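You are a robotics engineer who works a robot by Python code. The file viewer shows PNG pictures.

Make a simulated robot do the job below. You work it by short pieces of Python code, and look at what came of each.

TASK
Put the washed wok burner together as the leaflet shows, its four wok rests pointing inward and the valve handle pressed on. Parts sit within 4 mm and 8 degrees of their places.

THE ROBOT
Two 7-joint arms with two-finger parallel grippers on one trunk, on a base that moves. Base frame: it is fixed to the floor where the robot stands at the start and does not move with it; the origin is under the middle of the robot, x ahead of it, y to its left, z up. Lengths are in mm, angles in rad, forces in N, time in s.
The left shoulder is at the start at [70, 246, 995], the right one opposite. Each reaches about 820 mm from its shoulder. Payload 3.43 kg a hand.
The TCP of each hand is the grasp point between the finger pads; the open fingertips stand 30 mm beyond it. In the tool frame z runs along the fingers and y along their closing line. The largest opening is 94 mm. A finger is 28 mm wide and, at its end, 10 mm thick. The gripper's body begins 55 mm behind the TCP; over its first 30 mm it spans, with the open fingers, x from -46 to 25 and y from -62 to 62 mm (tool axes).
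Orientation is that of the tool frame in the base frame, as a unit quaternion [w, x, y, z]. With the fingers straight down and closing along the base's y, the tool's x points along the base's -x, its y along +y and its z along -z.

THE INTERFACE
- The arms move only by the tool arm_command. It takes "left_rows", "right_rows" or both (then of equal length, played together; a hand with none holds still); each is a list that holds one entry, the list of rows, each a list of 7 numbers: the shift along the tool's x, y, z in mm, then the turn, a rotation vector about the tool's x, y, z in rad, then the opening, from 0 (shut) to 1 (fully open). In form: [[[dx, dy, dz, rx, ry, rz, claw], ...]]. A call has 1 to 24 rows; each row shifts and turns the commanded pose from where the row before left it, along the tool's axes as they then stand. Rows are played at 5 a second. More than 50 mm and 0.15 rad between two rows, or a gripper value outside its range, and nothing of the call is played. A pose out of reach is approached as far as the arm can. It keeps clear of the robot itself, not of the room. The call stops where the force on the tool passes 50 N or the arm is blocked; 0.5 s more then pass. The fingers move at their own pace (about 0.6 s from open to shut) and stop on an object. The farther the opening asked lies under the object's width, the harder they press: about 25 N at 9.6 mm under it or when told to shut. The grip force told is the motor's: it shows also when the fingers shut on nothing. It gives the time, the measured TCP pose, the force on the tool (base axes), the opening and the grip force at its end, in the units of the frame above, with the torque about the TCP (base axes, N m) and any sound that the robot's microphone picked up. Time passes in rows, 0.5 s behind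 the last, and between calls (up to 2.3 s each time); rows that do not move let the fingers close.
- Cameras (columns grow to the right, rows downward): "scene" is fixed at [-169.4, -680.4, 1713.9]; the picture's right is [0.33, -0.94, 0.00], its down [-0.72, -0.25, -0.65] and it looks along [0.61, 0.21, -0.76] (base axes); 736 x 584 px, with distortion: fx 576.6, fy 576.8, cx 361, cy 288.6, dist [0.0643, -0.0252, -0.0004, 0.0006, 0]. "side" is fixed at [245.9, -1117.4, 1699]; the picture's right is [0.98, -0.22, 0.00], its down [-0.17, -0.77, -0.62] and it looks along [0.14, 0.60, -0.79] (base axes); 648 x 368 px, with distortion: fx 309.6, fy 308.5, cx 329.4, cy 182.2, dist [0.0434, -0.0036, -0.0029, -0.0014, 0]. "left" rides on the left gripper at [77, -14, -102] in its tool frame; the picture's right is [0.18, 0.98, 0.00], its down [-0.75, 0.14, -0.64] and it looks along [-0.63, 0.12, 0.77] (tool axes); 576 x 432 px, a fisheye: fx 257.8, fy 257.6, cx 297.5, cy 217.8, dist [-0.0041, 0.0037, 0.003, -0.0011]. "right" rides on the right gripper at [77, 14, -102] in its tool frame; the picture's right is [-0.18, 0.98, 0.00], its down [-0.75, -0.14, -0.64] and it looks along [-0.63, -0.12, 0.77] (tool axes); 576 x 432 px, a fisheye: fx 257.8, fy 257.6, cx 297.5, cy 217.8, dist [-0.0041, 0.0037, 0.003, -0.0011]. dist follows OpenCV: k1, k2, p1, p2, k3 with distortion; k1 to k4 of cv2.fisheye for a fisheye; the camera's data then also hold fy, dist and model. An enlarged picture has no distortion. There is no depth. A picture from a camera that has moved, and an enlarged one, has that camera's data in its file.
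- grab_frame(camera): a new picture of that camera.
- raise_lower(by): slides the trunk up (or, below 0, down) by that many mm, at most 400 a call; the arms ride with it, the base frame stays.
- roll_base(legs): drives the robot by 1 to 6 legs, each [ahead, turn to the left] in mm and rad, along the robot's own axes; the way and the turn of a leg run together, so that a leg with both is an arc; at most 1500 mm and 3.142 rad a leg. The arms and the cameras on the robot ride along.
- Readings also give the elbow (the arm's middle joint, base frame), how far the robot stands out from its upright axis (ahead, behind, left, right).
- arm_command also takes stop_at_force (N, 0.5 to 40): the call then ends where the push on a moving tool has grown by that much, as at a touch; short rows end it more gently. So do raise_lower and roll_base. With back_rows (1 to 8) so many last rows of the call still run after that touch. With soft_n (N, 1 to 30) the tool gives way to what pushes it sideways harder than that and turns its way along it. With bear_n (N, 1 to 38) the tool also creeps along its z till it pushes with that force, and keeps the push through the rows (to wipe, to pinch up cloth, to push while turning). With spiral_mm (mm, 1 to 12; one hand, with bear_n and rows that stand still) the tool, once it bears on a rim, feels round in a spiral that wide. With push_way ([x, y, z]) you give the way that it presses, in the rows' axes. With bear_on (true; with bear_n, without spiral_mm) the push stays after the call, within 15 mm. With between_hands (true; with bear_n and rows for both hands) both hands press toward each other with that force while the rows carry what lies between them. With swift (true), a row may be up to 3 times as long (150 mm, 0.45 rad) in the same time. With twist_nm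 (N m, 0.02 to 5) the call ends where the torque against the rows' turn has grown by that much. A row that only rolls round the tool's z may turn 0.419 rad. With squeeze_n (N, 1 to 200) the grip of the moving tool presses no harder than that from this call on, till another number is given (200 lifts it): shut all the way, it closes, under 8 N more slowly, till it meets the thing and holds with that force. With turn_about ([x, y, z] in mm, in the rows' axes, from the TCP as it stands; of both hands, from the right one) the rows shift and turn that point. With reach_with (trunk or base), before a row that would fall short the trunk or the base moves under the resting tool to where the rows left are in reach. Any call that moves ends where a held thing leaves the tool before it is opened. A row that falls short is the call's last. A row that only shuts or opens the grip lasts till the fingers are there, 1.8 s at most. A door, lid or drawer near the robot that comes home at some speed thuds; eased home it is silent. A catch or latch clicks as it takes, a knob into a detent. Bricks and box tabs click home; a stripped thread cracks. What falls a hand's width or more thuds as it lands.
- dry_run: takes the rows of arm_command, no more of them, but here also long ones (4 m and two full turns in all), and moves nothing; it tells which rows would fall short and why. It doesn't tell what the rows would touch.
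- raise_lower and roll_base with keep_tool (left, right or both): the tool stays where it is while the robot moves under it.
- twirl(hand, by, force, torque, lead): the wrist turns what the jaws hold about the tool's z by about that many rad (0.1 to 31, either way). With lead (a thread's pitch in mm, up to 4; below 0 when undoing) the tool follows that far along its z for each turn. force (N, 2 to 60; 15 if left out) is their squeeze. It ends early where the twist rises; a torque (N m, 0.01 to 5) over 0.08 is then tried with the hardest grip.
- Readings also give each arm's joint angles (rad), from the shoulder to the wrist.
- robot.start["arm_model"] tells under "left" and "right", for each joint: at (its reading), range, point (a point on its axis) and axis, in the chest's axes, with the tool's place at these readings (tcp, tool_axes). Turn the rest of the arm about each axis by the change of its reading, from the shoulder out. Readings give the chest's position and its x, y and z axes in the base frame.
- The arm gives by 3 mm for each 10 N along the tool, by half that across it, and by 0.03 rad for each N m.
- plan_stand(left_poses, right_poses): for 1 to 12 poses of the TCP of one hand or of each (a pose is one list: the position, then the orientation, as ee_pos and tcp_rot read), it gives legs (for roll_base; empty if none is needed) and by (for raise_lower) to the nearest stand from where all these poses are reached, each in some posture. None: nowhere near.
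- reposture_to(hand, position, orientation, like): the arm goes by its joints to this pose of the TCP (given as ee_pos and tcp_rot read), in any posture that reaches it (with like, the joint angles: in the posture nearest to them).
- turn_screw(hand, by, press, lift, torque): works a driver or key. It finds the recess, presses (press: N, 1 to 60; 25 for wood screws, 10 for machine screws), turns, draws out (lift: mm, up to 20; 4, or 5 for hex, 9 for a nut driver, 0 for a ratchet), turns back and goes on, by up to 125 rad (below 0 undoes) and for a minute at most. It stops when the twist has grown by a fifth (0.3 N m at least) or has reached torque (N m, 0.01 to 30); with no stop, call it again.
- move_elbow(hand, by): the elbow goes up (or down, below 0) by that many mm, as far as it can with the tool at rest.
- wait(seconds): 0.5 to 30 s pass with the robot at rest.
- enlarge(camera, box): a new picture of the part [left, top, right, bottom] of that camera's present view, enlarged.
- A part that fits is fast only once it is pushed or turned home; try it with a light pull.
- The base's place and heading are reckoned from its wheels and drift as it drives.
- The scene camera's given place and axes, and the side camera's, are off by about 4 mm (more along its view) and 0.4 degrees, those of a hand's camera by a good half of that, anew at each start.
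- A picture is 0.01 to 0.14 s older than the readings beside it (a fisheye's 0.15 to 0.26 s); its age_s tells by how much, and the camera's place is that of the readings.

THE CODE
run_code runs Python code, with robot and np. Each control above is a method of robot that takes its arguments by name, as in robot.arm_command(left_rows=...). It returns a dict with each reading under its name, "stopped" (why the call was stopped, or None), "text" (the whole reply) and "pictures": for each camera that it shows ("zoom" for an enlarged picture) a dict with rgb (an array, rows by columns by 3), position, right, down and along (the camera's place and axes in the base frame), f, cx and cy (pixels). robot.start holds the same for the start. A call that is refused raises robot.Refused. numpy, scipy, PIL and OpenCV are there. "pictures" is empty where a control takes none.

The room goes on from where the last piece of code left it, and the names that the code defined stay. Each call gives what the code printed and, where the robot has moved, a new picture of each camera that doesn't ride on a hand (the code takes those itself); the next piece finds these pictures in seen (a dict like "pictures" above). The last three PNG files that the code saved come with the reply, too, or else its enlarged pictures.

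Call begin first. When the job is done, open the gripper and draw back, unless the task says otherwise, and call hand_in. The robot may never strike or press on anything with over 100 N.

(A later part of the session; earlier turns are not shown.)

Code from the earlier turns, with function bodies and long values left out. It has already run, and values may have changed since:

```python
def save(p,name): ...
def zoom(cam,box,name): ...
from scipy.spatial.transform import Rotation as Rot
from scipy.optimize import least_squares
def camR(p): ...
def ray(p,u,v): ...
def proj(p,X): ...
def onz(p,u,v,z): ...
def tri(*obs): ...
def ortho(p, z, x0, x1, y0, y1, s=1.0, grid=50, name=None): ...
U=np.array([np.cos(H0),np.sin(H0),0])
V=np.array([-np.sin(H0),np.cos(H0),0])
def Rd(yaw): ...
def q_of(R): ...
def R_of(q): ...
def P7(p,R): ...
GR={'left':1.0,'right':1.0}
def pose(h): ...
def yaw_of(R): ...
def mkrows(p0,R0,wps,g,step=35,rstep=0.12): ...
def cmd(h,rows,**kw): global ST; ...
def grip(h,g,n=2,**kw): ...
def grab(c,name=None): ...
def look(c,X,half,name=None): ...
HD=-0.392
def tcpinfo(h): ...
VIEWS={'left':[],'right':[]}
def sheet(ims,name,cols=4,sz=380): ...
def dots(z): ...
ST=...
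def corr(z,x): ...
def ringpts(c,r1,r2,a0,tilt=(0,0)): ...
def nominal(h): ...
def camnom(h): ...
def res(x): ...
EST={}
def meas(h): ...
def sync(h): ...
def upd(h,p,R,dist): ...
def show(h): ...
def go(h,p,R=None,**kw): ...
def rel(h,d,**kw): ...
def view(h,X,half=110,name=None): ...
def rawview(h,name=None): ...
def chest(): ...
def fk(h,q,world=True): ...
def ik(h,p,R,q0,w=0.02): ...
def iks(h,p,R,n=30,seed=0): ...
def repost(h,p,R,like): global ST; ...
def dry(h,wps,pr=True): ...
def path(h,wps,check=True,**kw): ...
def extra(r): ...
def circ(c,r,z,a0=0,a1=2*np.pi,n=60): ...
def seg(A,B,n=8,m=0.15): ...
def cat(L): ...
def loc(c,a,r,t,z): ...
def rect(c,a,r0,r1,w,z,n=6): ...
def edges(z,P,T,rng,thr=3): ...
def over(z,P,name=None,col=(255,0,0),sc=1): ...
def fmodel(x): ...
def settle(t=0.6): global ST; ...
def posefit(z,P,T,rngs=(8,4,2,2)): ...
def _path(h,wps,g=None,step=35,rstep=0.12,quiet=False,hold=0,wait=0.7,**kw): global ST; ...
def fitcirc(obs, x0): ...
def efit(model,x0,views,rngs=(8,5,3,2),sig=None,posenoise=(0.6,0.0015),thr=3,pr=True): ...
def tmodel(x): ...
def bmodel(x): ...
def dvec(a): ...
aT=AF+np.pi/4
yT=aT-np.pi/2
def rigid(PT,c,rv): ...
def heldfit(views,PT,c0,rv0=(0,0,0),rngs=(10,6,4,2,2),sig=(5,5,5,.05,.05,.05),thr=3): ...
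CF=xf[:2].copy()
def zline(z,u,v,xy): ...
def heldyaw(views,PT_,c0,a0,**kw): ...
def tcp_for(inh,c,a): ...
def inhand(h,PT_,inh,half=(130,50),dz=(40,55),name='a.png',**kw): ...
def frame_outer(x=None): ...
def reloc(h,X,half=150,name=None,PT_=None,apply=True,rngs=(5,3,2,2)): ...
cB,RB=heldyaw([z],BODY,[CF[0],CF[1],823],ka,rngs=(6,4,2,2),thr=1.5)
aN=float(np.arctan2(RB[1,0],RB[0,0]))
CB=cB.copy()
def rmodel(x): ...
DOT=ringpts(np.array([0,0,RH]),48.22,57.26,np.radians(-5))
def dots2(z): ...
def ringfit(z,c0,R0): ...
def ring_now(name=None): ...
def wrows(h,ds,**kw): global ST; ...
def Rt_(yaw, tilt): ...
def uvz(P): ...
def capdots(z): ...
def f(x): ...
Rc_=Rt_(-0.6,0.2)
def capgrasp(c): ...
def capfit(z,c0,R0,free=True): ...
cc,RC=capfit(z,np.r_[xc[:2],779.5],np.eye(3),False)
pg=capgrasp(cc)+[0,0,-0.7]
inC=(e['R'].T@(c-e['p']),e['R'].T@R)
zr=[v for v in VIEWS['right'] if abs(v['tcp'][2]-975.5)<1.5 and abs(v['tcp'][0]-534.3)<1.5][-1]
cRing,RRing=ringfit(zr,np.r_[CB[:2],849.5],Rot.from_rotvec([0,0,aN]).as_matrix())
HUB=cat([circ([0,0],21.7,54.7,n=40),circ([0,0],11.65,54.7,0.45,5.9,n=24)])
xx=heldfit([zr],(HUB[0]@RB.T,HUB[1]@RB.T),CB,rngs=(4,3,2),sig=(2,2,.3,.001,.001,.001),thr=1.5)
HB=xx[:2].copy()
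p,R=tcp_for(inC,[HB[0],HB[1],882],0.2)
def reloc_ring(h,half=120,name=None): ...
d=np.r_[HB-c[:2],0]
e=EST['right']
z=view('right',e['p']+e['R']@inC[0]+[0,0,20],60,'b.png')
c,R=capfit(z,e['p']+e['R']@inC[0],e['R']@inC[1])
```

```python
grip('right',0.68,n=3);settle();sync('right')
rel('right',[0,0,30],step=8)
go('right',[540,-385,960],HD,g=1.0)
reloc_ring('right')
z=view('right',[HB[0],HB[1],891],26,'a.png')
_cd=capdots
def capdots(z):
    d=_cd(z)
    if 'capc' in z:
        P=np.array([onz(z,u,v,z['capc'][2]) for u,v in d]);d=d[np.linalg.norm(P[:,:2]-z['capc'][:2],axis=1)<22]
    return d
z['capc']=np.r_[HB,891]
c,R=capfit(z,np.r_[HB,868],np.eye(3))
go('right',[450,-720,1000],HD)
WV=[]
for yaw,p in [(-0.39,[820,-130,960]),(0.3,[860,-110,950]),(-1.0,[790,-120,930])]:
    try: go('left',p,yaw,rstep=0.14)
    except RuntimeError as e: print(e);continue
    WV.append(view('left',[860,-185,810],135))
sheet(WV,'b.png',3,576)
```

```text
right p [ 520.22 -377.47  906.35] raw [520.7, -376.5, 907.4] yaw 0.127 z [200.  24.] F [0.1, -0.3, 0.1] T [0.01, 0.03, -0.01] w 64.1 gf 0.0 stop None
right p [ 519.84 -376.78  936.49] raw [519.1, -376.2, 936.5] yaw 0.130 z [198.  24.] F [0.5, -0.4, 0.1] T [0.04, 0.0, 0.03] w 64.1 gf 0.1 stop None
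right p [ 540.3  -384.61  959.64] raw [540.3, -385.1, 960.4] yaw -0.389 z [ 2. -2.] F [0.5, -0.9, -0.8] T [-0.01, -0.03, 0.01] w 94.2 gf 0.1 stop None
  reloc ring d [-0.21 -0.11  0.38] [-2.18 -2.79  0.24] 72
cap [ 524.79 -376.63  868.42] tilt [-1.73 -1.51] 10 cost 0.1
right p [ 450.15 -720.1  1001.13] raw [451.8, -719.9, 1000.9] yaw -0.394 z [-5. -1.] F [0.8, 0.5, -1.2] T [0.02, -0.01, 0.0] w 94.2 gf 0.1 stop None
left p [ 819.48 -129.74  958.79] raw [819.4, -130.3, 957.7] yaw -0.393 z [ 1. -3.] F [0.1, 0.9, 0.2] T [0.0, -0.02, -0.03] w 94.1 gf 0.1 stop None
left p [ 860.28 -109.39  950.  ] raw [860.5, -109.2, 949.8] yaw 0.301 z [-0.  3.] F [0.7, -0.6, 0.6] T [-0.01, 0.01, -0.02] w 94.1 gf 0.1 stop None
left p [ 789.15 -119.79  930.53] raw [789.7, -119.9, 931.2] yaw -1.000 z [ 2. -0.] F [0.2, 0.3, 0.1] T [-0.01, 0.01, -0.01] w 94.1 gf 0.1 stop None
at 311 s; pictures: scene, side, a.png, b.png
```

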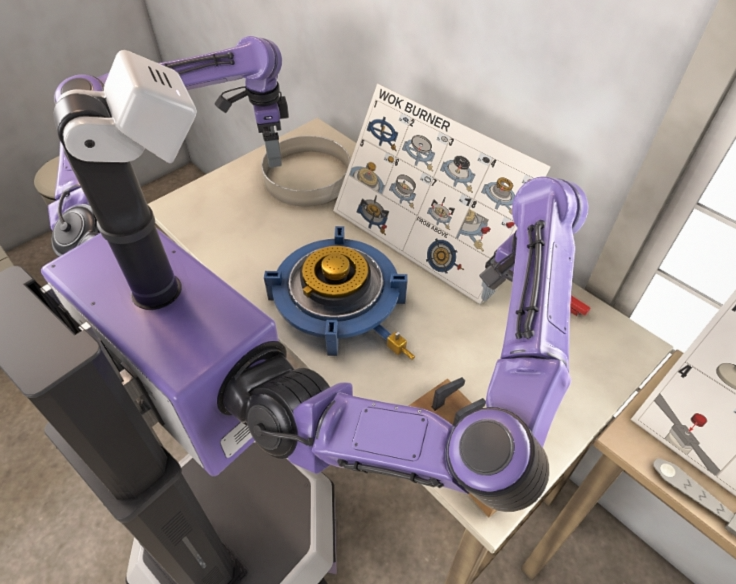

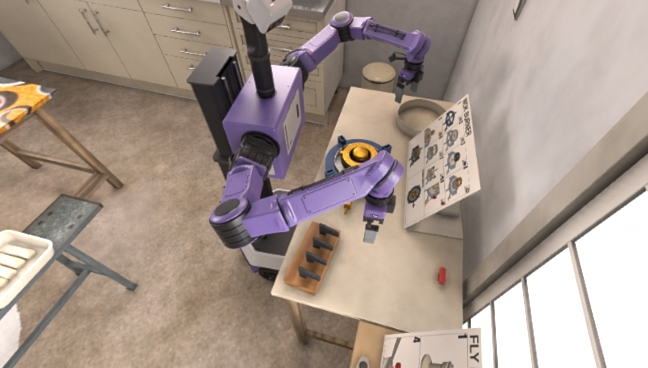

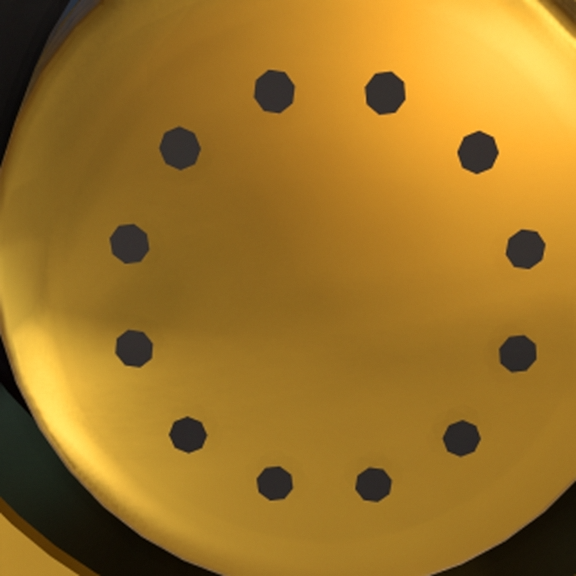

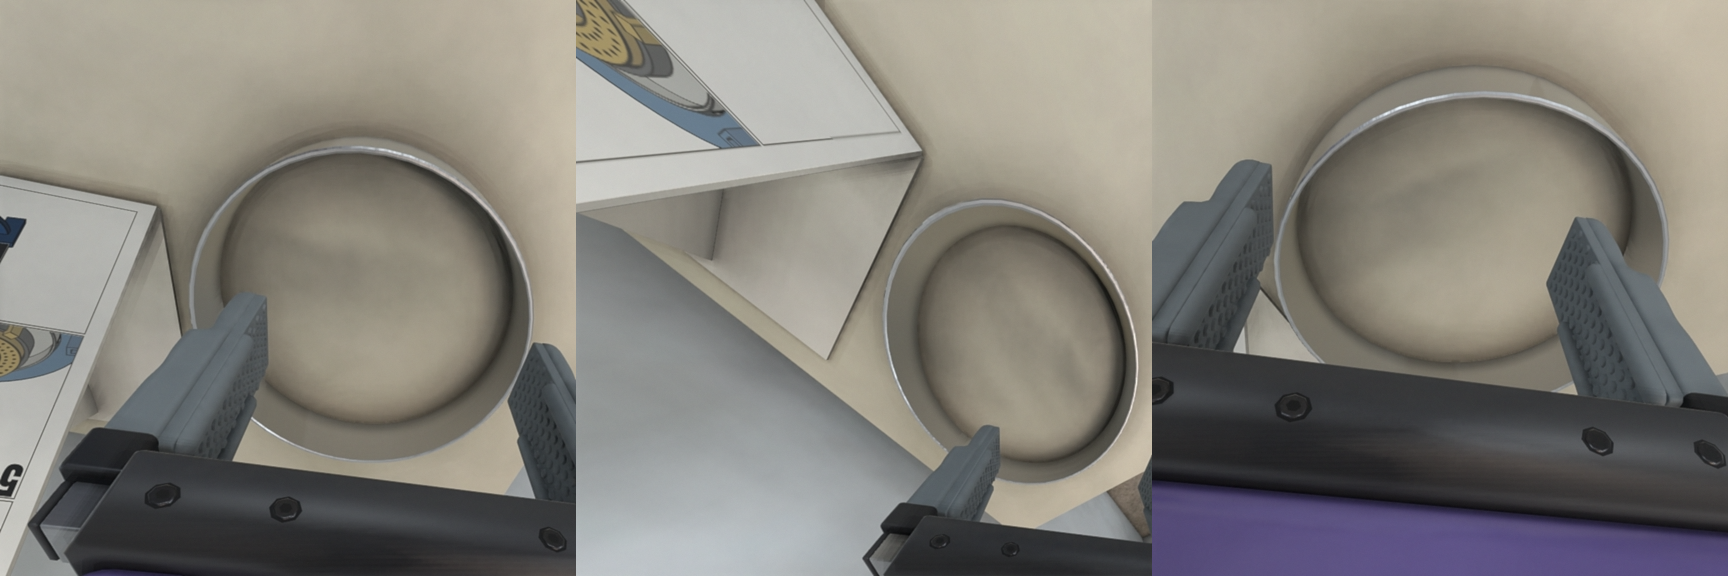

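```python
xw=fitcirc([(WV[0],[(355,149),(193,290),(531,310),(370,459),(270,432)]),(WV[1],[(420,201),(309,320),(561,345),(460,482)]),(WV[2],[(310,95),(125,245),(516,235)])],[870,-160,830,108])
def wmodel(x): return cat([circ(x,x[3],x[2],n=90),circ(x,x[4],x[2],n=90)])
xw,WVc=efit(wmodel,[xw[0],xw[1],xw[2],xw[3]+1,xw[3]-1],WV,rngs=(2,2,1.5))
print(uvz(xw[:3]),uvz(tri((WV[0],160,205),(WV[1],347,152))[0]))
sheet([over(z,np.r_[wmodel(xw)[0],circ(xw,xw[4],779.5)[0]]) for z in WVc],'a.png',3,576)
```

```text
[ 865.93 -163.36  829.11  106.44] 1.83
fit [ 867.343 -164.119  827.213  108.113  106.336] 
 sd [1.1   0.675 2.081 0.984 0.968] med 0.29 n 446
[202.16 349.18 827.21] [166.75 207.66 783.92]
at 311 s; pictures: a.png
```

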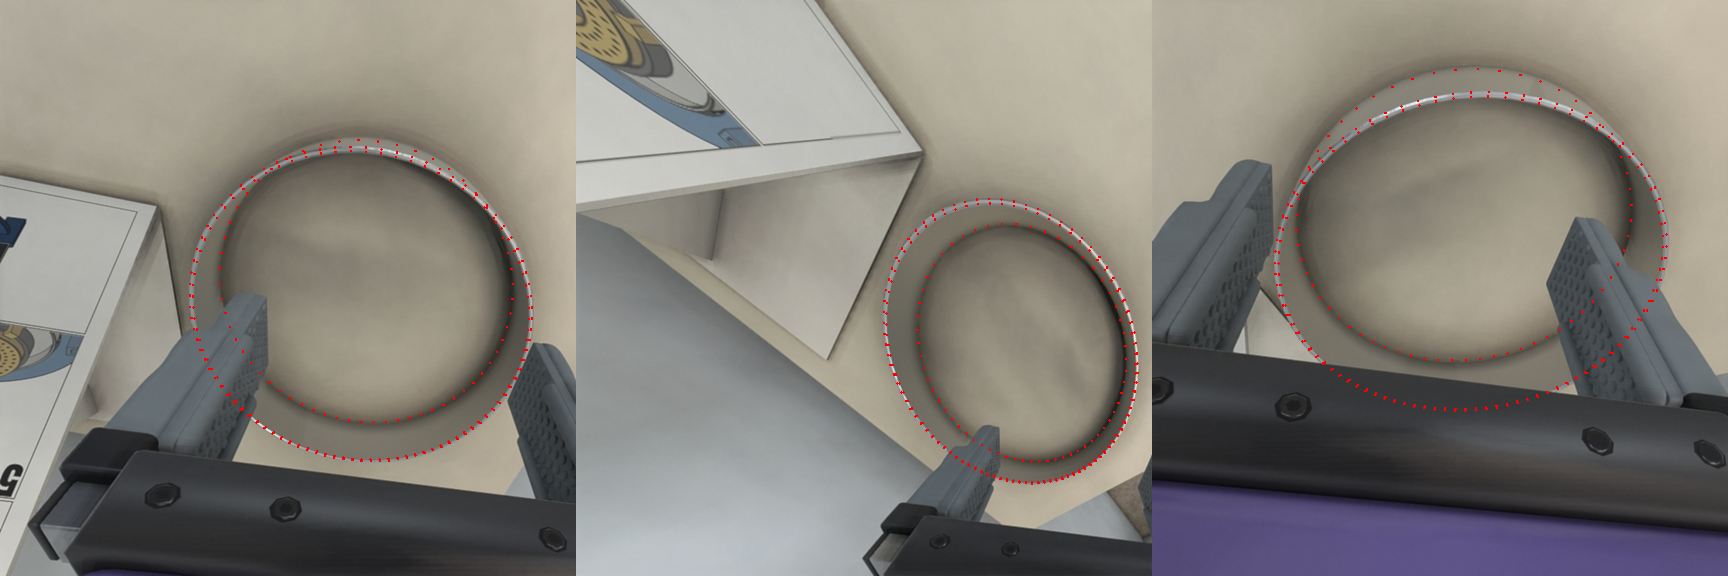

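```python
gW=np.r_[xw[:2],0]+107*dvec(aT)
go('left',gW+[0,0,900],float(yT),g=0.35)
go('left',gW+[0,0,865],float(yT),step=12)
z=rawview('left');z1=view('left',np.r_[xw[:2],815],125)
x2,_=efit(wmodel,xw,[z,z1],rngs=(5,3,2),sig=[3,3,2,1,1],posenoise=(0.01,0.00002))
gW=np.r_[x2[:2],0]+(0.5*(x2[3]+x2[4])-0.3)*dvec(aT)
r=go('left',gW+[0,0,826],float(yT),step=6,stop_at_force=4)
assert not r['stopped']
grip('left',0.0,n=4);settle();show('left')
rel('left',[0,0,15],step=4)
z=rawview('left','a.png')
```

```text
left p [917.28 -70.17 900.89] raw [917.7, -70.3, 900.8] yaw -0.477 z [-0.  2.] F [-0.1, 0.5, 0.2] T [-0.01, 0.02, -0.01] w 32.7 gf 0.1 stop None
left p [916.3  -69.92 864.64] raw [916.0, -70.8, 864.6] yaw -0.477 z [0. 1.] F [0.9, 0.2, 0.4] T [-0.05, 0.0, -0.02] w 32.7 gf 0.0 stop None
fit [ 867.948 -165.112  827.566  107.218  107.208] 
 sd [0.158 0.687 0.829 0.623 0.622] med 0.28 n 256
left p [916.85 -70.04 825.96] raw [915.7, -70.0, 826.3] yaw -0.477 z [1. 1.] F [0.4, 0.1, -0.6] T [0.0, -0.02, 0.0] w 32.7 gf 0.2 stop None
left p [916.85 -70.04 825.96] raw [915.7, -70.1, 826.3] yaw -0.477 z [1. 1.] F [-0.2, 0.4, -0.8] T [0.01, -0.01, -0.1] w 6.2 gf 24.9 stop None
left p [916.85 -70.04 825.96] raw [915.7, -70.1, 826.3] yaw -0.477 z [1. 1.] F [0.2, -0.2, 0.4] T [0.03, 0.0, -0.14] w 6.2 gf 25.3 stop None
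left p [916.87 -69.69 840.61] raw [917.0, -69.0, 840.7] yaw -0.477 z [-1.  1.] F [0.2, 0.7, -2.6] T [0.28, -0.14, -0.01] w 6.3 gf 25.2 stop None
at 322 s; pictures: scene, side, a.png
```

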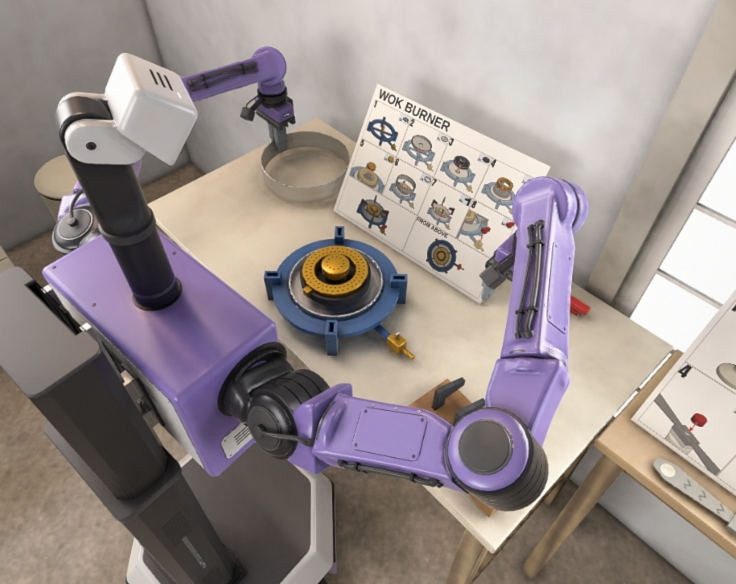

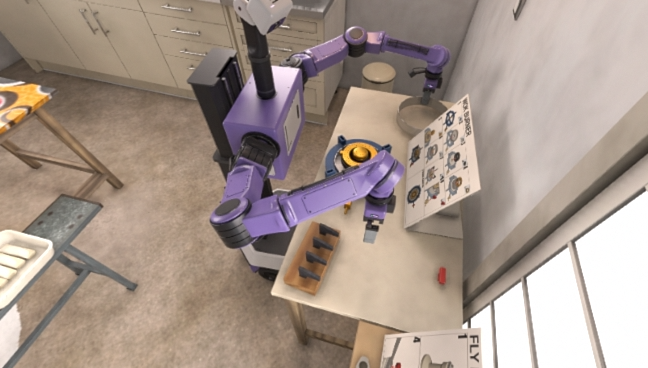

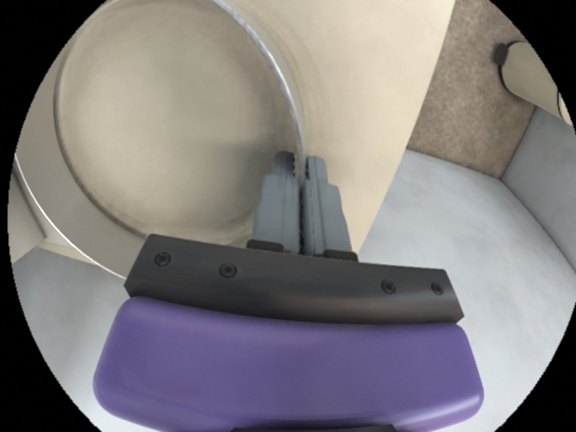

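```python
offW=np.r_[x2[:2],779.5]-np.r_[gW[:2],826]
tw=np.r_[CF,0]-offW*[1,1,0]
e=EST['left']
path('left',[(e['p']+[0,0,50]+8*V,None),(e['p']*[1,1,0]+[0,0,955]-200*U+8*V,None),(tw+[0,0,955],float(yT))],step=22)
go('left',tw+[0,0,915],float(yT),step=8,stop_at_force=4)
WIND=cat([circ([0,0],107.3,48,n=120),circ([0,0],106.3,0,n=120)])
z=rawview('left');c0=EST['left']['p']+offW
sheet([over(z,np.r_[WIND[0]+c0]),over(rawview('right'),WIND[0]+c0)],'a.png',2,576)
```

```text
left p [ 572.68 -281.27  955.22] raw [572.6, -281.2, 955.0] yaw -0.477 z [-2.  0.] F [0.5, 0.8, -2.9] T [0.3, -0.15, -0.01] w 6.3 gf 25.0 stop None
left p [ 573.61 -281.08  915.06] raw [574.2, -281.7, 914.9] yaw -0.477 z [-1.  0.] F [-0.6, -0.3, -4.0] T [0.25, -0.14, -0.01] w 6.3 gf 24.6 stop None
at 333 s; pictures: scene, side, a.png
```

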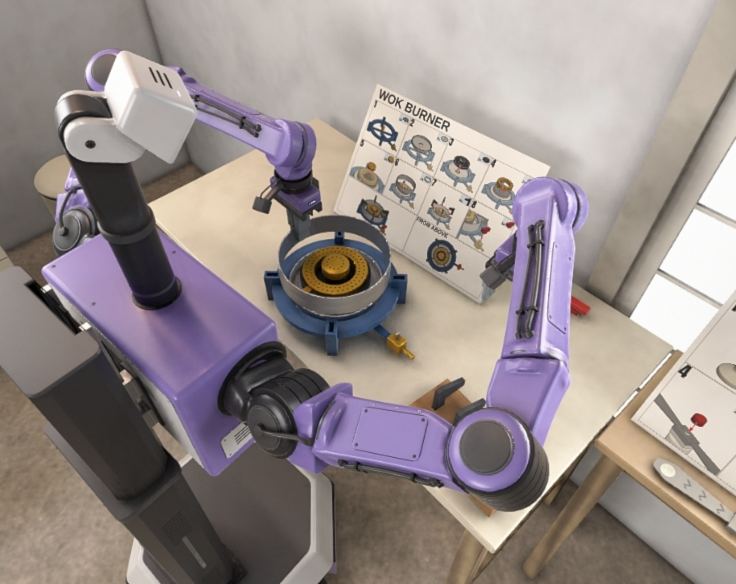

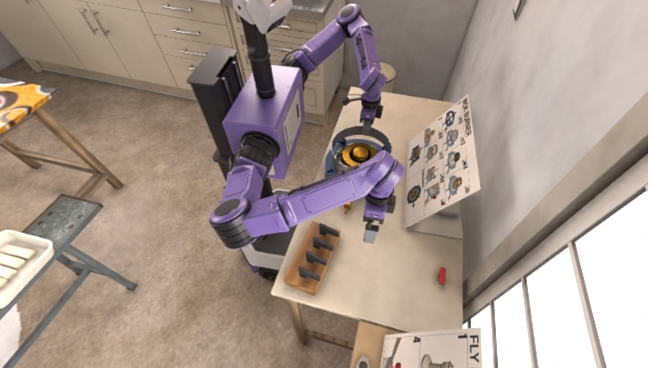

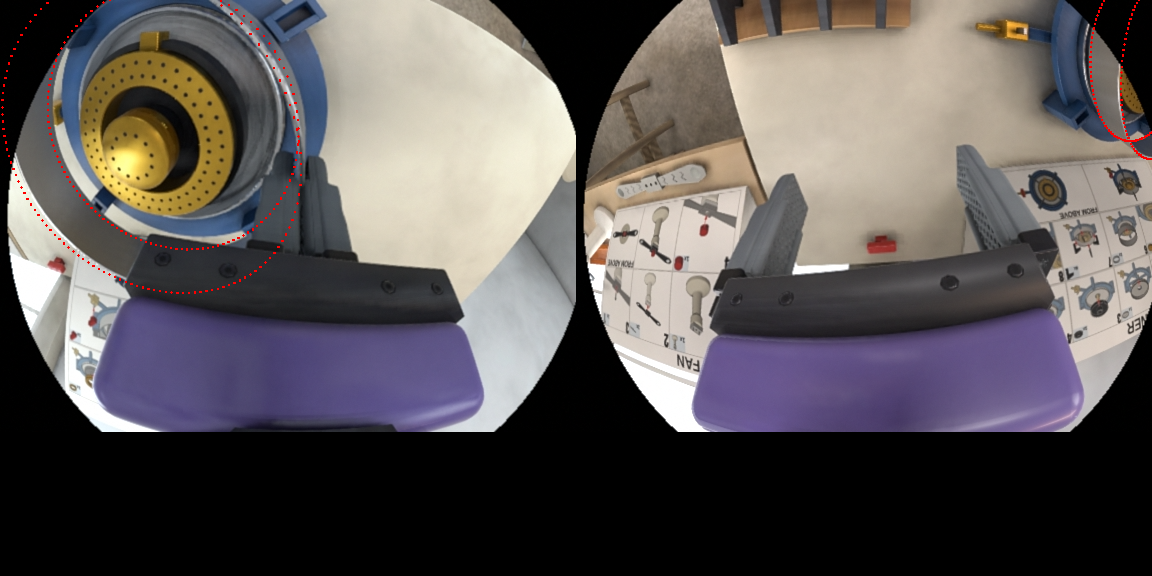

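```python
go('right',np.r_[CF,1010]-110*V-10*U,0.9,rstep=0.14)
zc=reloc('right',np.r_[CF,860],half=150,apply=True)
zl=rawview('left')
c0=EST['left']['p']+offW
over(zc,WIND[0]+c0,'a.png',sc=1.5)
```

```text
right p [ 463.89 -468.88 1009.59] raw [463.6, -469.2, 1009.4] yaw 0.894 z [-2. -1.] F [0.3, -0.2, -0.5] T [0.0, 0.0, 0.0] w 94.2 gf 0.1 stop None
  reloc d [ 0.92 -0.44 -0.67] [-0.28 -0.4  -2.04]
at 336 s; pictures: scene, side, a.png
```

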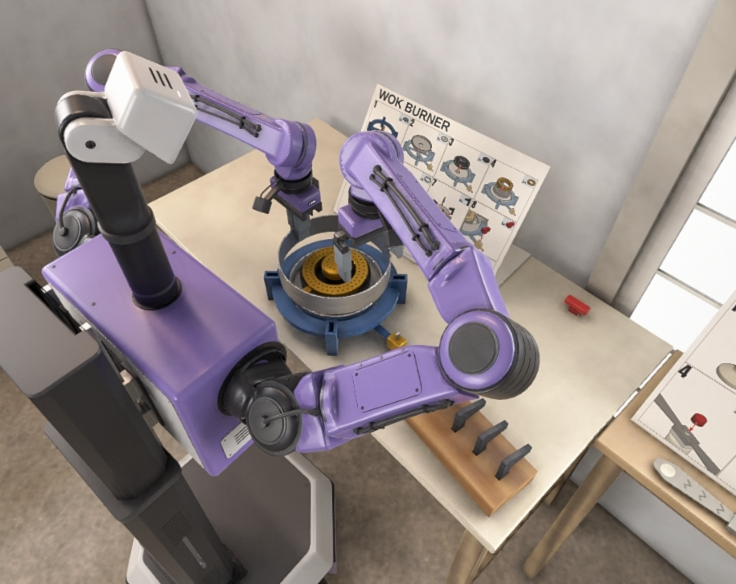

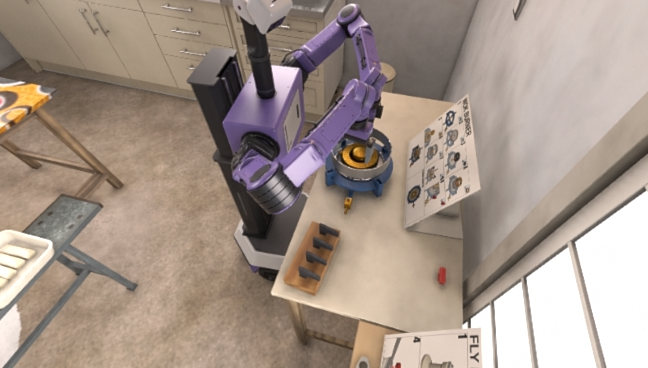

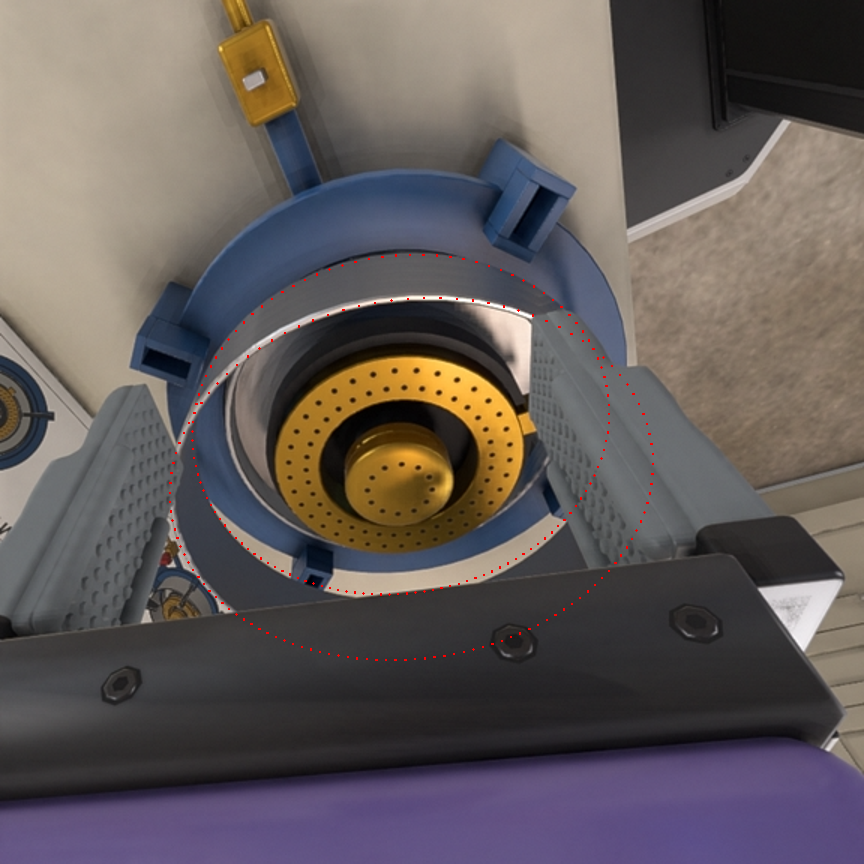

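```python
def windfit(c0,name='a.png',rngs=(12,8,5,3,2)):
    zr=reloc_ring('right',half=110)
    zr2=view('right',c0+[0,0,20]-30*V,130)
    zl0=reloc_ring('left',half=100);zl=rawview('left')
    W=cat([circ([0,0],108.1,48,n=100),circ([0,0],106.3,48,n=100),circ([0,0],108.1,0,aT+2.2,aT+4.1,n=30),circ([0,0],106.3,0,n=100)])
    x=heldfit([zr2,zl,zl0],W,c0,rngs=rngs,sig=(5,5,3,.03,.03,.001))
    sheet([over(z,rigid(W,x[:3],x[3:])[0]) for z in (zr2,zl,zl0)],name,3,576)
    return x
xh=windfit(c0+2.5*U)
print(xh[:3]-EST['left']['p'],xh[:2]-CF)
```

```text
reloc ring d [-0.44 -0.82  0.23] [ 0.1  -0.75  0.16] 60
  reloc ring d [ 0.93 -0.7   0.21] [2.64 0.25 0.66] 41
fit [ 526.392 -375.309  865.626    0.027   -0.005   -0.   ] 
 sd [0.033 0.038 0.067 0.001 0.001 0.001] med 0.53 n 486
[-48.15 -93.54 -49.64] [2.4  0.74]
at 336 s; pictures: a.png
```

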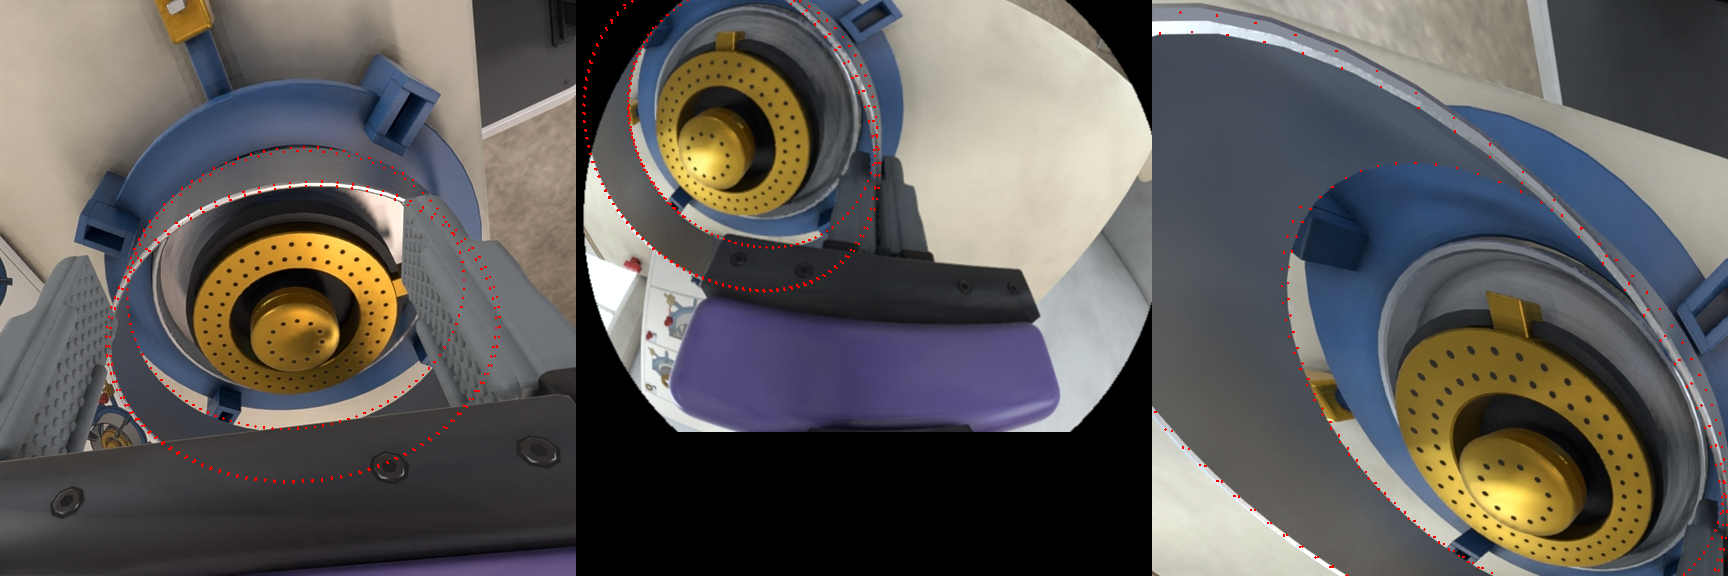

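```python
e=EST['left'];inW=(e['R'].T@(xh[:3]-e['p']),e['R'].T@Rot.from_rotvec(xh[3:]).as_matrix())
p,R=tcp_for(inW,[CF[0],CF[1],858],0.0)
go('left',p,R,step=2,rstep=0.01,stop_at_force=4)
xh=windfit(np.r_[CF,858],rngs=(6,4,3,2))
print(xh[:2]-CF)
```

```text
left p [ 572.32 -281.21  904.8 ] raw [572.5, -280.9, 904.2] yaw -0.476 z [ -7. -25.] F [-1.1, 0.2, -2.6] T [0.29, -0.16, -0.02] w 6.3 gf 25.1 stop None
  reloc ring d [ 0.03 -0.    0.01] [ 0.09  0.09 -0.25] 59
  reloc ring d [-0.55  0.46 -0.06] [-1.22 -1.26 -0.28] 41
fit [ 523.351 -375.374  858.758    0.005   -0.008   -0.   ] 
 sd [0.032 0.036 0.054 0.001 0.001 0.001] med 0.55 n 520
[-0.64  0.67]
at 339 s; pictures: scene, side, a.png
```

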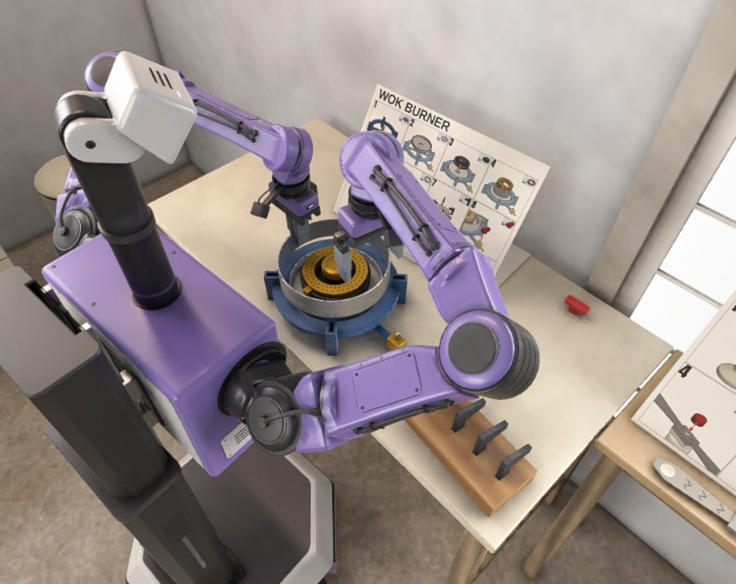

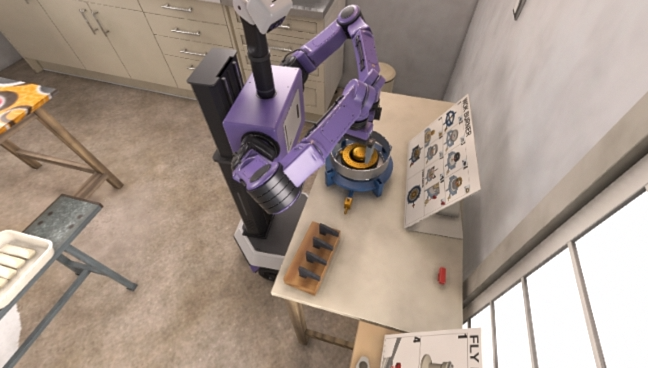

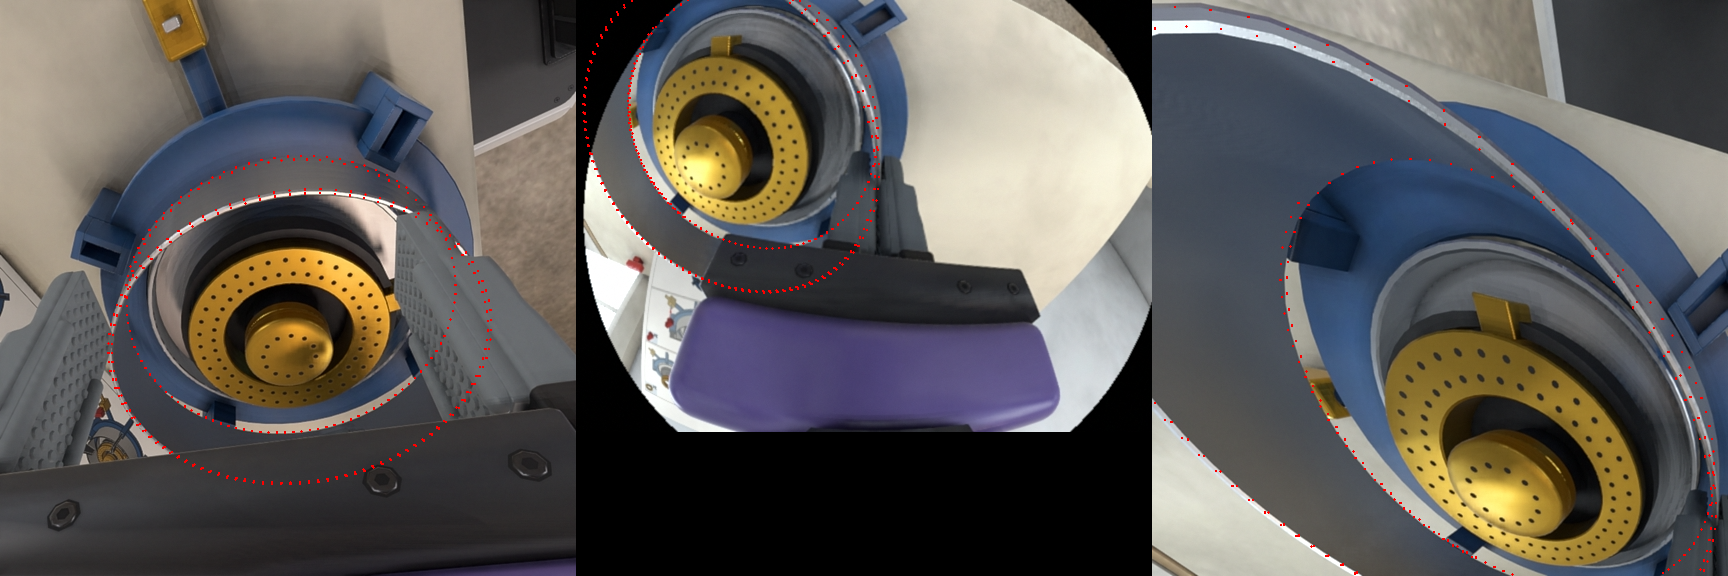

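```python
wrows('left',[[0.5,-0.4,-1]])
r=wrows('left',[[0,0,-1.4]]*24,stop_at_force=3)
e=EST['left'];c0=e['p']+e['R']@inW[0];print(c0)
xh=windfit(c0,rngs=(6,4,3,2))
```

```text
left p [ 571.64 -280.76  903.41] raw [572.1, -280.3, 903.6] yaw -0.477 z [ -9. -28.] F [-0.4, -0.6, -3.1] T [0.27, -0.11, 0.02] w 6.3 gf 25.4 stop None
  >> stopped in row 18 (left hand): the force on the tool changed by as much as was asked; the commanded pose now lies on the row's line, as far along as the tool got
left p [ 570.67 -280.76  882.24] raw [571.5, -279.8, 881.2] yaw -0.476 z [ -6. -32.] F [0.4, 0.2, -0.5] T [0.05, 0.19, 0.0] w 6.2 gf 25.3 stop STOP
[ 522.35 -376.01  836.13]
  reloc ring d [-0.08  0.11  0.08] [-0.26 -0.1   0.09] 53
  reloc ring d [ 0.76 -0.56 -0.44] [ 1.14 -0.85  0.6 ] 39
fit [ 521.783 -376.53   836.802   -0.006    0.022   -0.   ] 
 sd [0.056 0.048 0.087 0.001 0.001 0.001] med 0.81 n 361
at 344 s; pictures: scene, side, a.png
```

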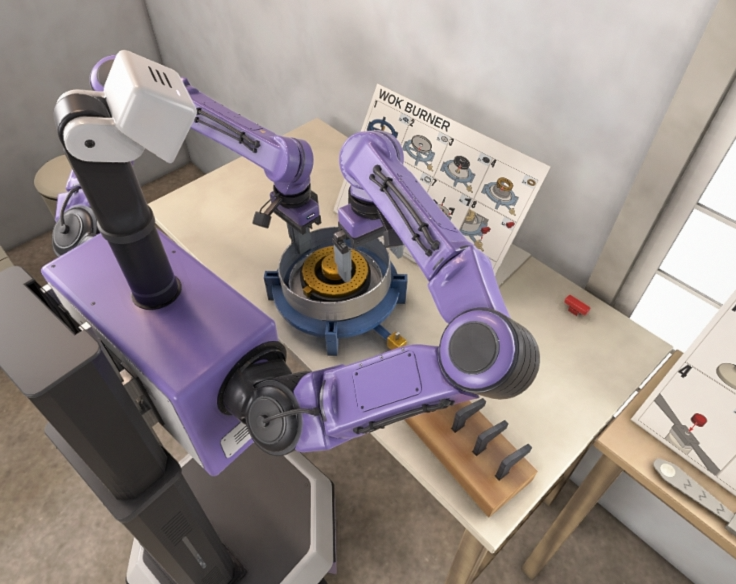

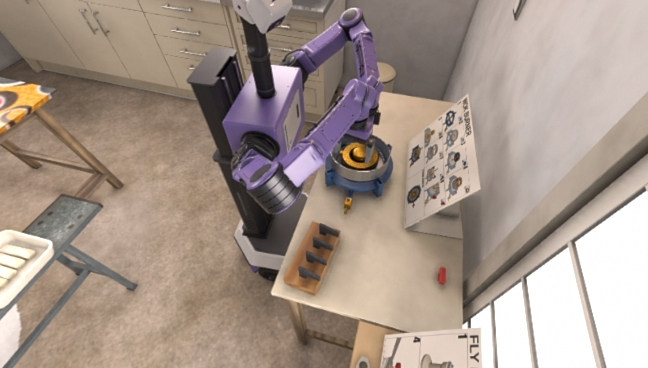

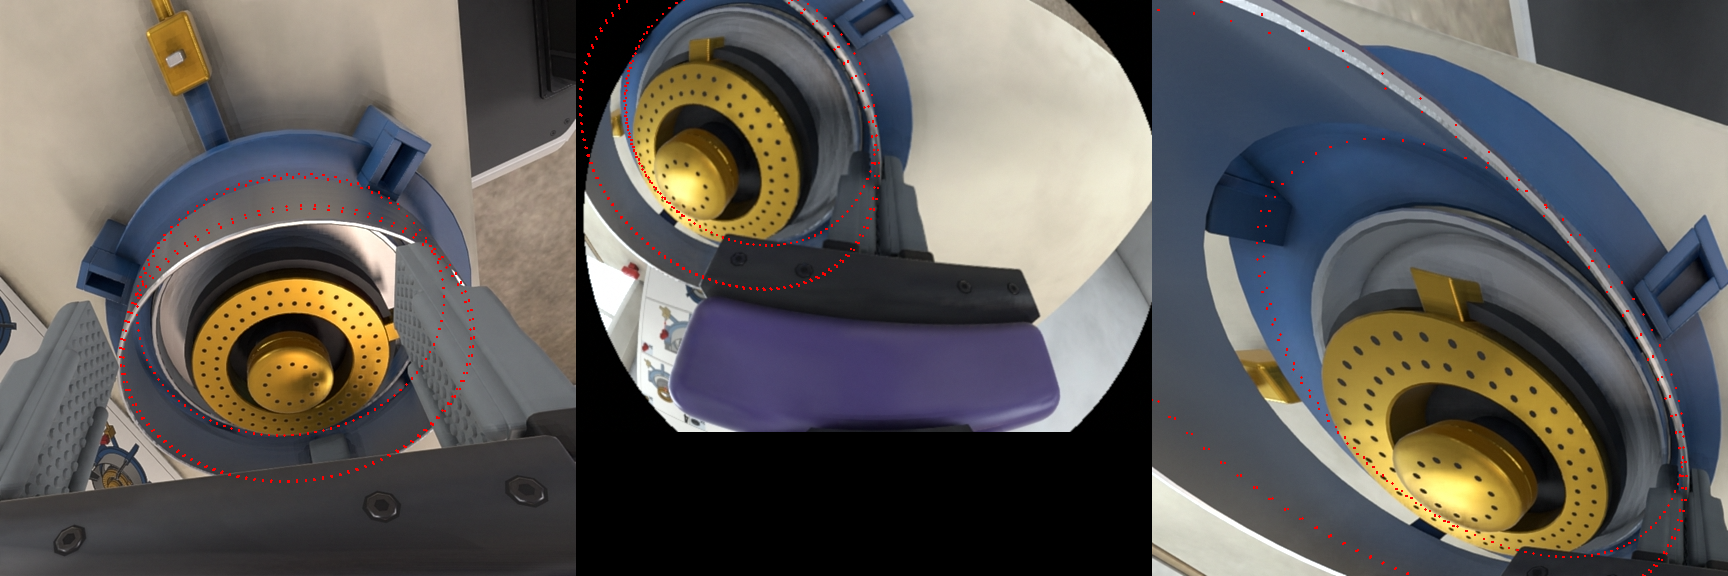

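```python
wrows('left',[[0,0,3]]*7)
z=rawview('left');zr=view('right',np.r_[CF,880]-30*V,130)
e=EST['left'];c0=e['p']+e['R']@inW[0]
sheet([over(zr,WIND[0]+c0),over(z,WIND[0]+c0)],'a.png',2,576)
```

```text
left p [ 571.07 -281.83  903.1 ] raw [570.9, -281.1, 903.5] yaw -0.474 z [  3. -25.] F [-0.2, 0.7, -3.3] T [0.26, -0.14, -0.04] w 6.3 gf 25.2 stop None
at 347 s; pictures: scene, side, a.png
```

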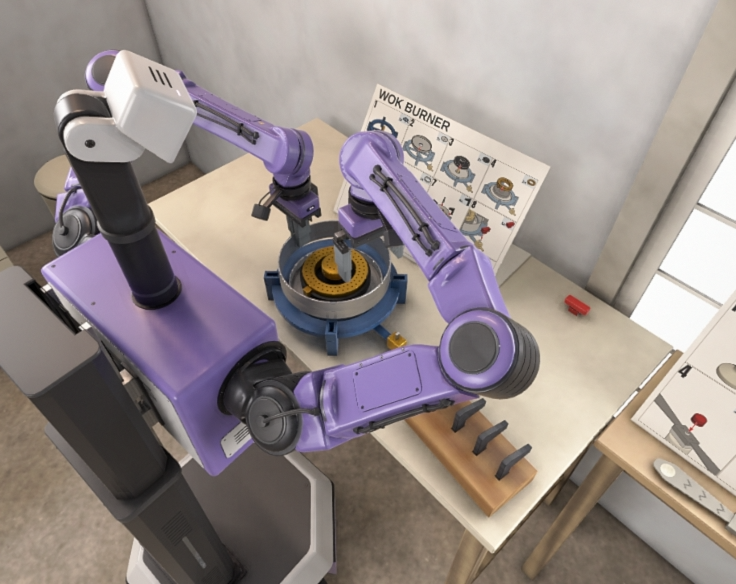

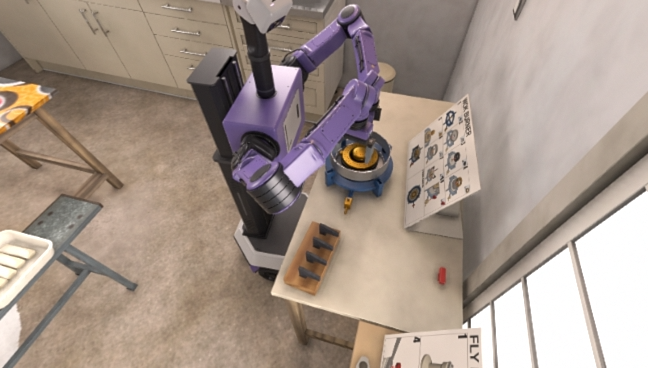

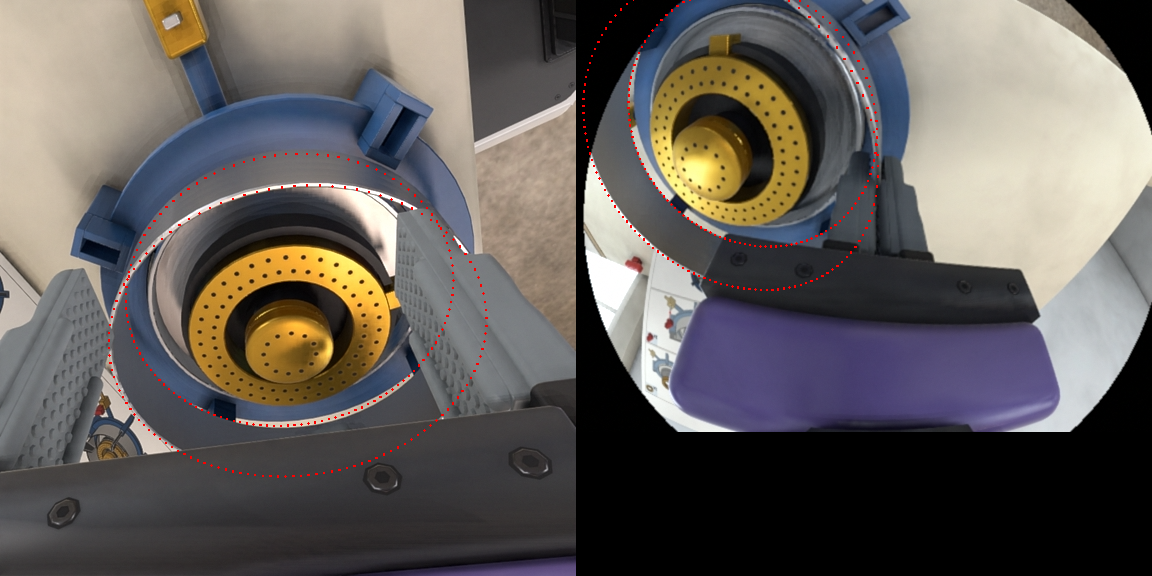

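```python
def windfit2(c0,rv0=(0,0),name='a.png',rngs=(8,5,3,2,2),sigr=1.5):
    global WR
    reloc_ring('right',half=110)
    zr2=view('right',c0+[0,0,20]-30*V,130)
    zl0=reloc_ring('left',half=100);zl1=view('left',c0+[0,0,20]+80*U-60*V,60)
    def m(x):
        W=cat([circ([0,0],x[5],x[7],n=100),circ([0,0],x[6],x[7],n=100),circ([0,0],x[5],0,aT+2.2,aT+4.1,n=30),circ([0,0],x[6],0,n=100)])
        return rigid(W,x[:3],np.r_[x[3:5],0])
    x,_=efit(m,np.r_[c0,rv0,WR],[zr2,zl1,zl0],rngs=rngs,sig=(5,5,3,.03,.03,sigr,sigr,sigr),posenoise=(0.15,0.0003))
    sheet([over(z,m(x)[0]) for z in (zr2,zl1,zl0)],name,3,576)
    return x
WR=np.array([108.1,106.3,48])
xh=windfit2(c0);print(xh[:2]-CF)
```

```text
reloc ring d [ 0.12 -0.1  -0.07] [ 0.26  0.3  -0.08] 60
  reloc ring d [ 0.31 -0.41 -0.77] [ 1.48 -1.82  0.22] 40
fit [ 523.296 -377.314  855.212    0.016    0.003  107.544  107.527   47.251] 
 sd [0.123 0.12  0.182 0.001 0.001 0.085 0.085 0.06 ] med 0.24 n 479
[-0.7  -1.27]
at 347 s; pictures: a.png
```

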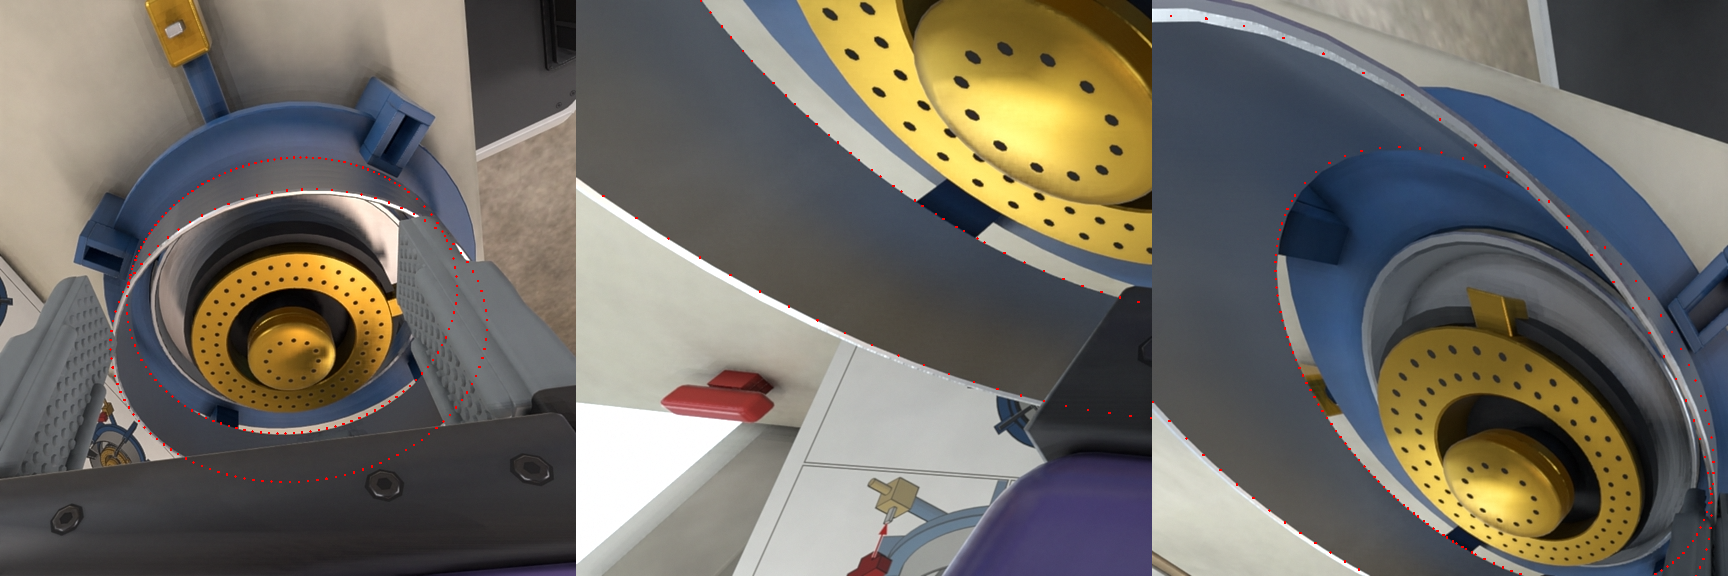

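```python
e=EST['left'];inW=(e['R'].T@(xh[:3]-e['p']),e['R'].T@Rot.from_rotvec(np.r_[xh[3:5],0]).as_matrix())
WR=np.array([109,107.3,47.3])
def wnow():
    reloc_ring('left',half=100);e=EST['left'];c=e['p']+e['R']@inW[0];print('   wind',c,c[:2]-CF);return c
def wrows(h,ds,**kw):
    R=EST[h]['R'];rows=[[float(v) for v in R.T@np.array(d,float)]+[0,0,0,GR[h]] for d in ds]
    global ST
    r=cmd(h,rows,**kw);ST=robot.wait(seconds=0.8);ST['stopped']=r['stopped'] and 'STOP';sync(h);show(h);return r
c=xh[:3]
tgt=CF+np.array([0.2,0.1])
for dz in (0,-1.5,-1.5,-2,-2):
    d=np.r_[tgt-c[:2],0]
    wrows('left',[d+[0,0,dz/2],[0,0,dz/2]])
    c=wnow()
xh=windfit2(c,rngs=(6,4,2,2),sigr=0.1);print(xh[:2]-CF)
```

```text
left p [ 571.65 -281.44  901.81] raw [572.4, -281.4, 901.6] yaw -0.474 z [  4. -24.] F [-0.3, -1.0, -2.6] T [0.31, -0.09, -0.03] w 6.3 gf 25.0 stop None
  reloc ring d [-0.25  0.32  0.38] [ 0.68 -2.83 -0.08] 40
   wind [ 523.37 -376.22  855.08] [-0.62 -0.17]
left p [ 572.3  -279.83  900.91] raw [573.3, -279.3, 900.4] yaw -0.474 z [  3. -24.] F [0.9, 0.5, -3.4] T [0.31, -0.15, 0.01] w 6.3 gf 25.0 stop None
  reloc ring d [ 0.51 -0.92 -0.28] [-0.94 -0.97 -0.99] 39
   wind [ 524.62 -375.87  853.73] [0.63 0.17]
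left p [ 572.32 -280.67  899.87] raw [572.6, -280.3, 899.8] yaw -0.474 z [  3. -25.] F [0.5, 0.5, -2.6] T [0.28, -0.12, 0.0] w 6.3 gf 25.2 stop None
  reloc ring d [ 0.39 -0.06 -0.4 ] [ 2.09 -1.1  -0.37] 40
   wind [ 524.49 -375.78  852.45] [0.5  0.26]
left p [ 572.16 -279.82  897.7 ] raw [572.6, -279.6, 898.3] yaw -0.474 z [  3. -25.] F [-0.3, 0.8, -2.8] T [0.29, -0.11, -0.03] w 6.3 gf 24.4 stop None
  reloc ring d [-0.53 -1.07  0.08] [ 1.6  -2.8  -0.25] 41
   wind [ 523.54 -375.97  850.71] [-0.46  0.07]
left p [ 573.36 -280.11  895.75] raw [574.1, -280.5, 895.5] yaw -0.472 z [ -3. -26.] F [0.4, -0.8, 1.0] T [0.27, 0.14, 0.07] w 6.2 gf 25.1 stop None
  reloc ring d [-0.16 -0.13  0.64] [ 2.32 -0.81  0.37] 41
   wind [ 525.03 -375.47  849.7 ] [1.03 0.57]
  reloc ring d [-0.33 -0.24 -0.07] [ 0.85 -0.78 -0.29] 61
  reloc ring d [0.01 0.   0.01] [ 0.07  0.15 -0.05] 43
fit [ 525.074 -374.698  848.801    0.005    0.024  108.404  108.017   47.386] 
 sd [0.118 0.118 0.151 0.001 0.001 0.057 0.058 0.05 ] med 0.45 n 480
[1.08 1.35]
at 355 s; pictures: scene, side, a.png
```

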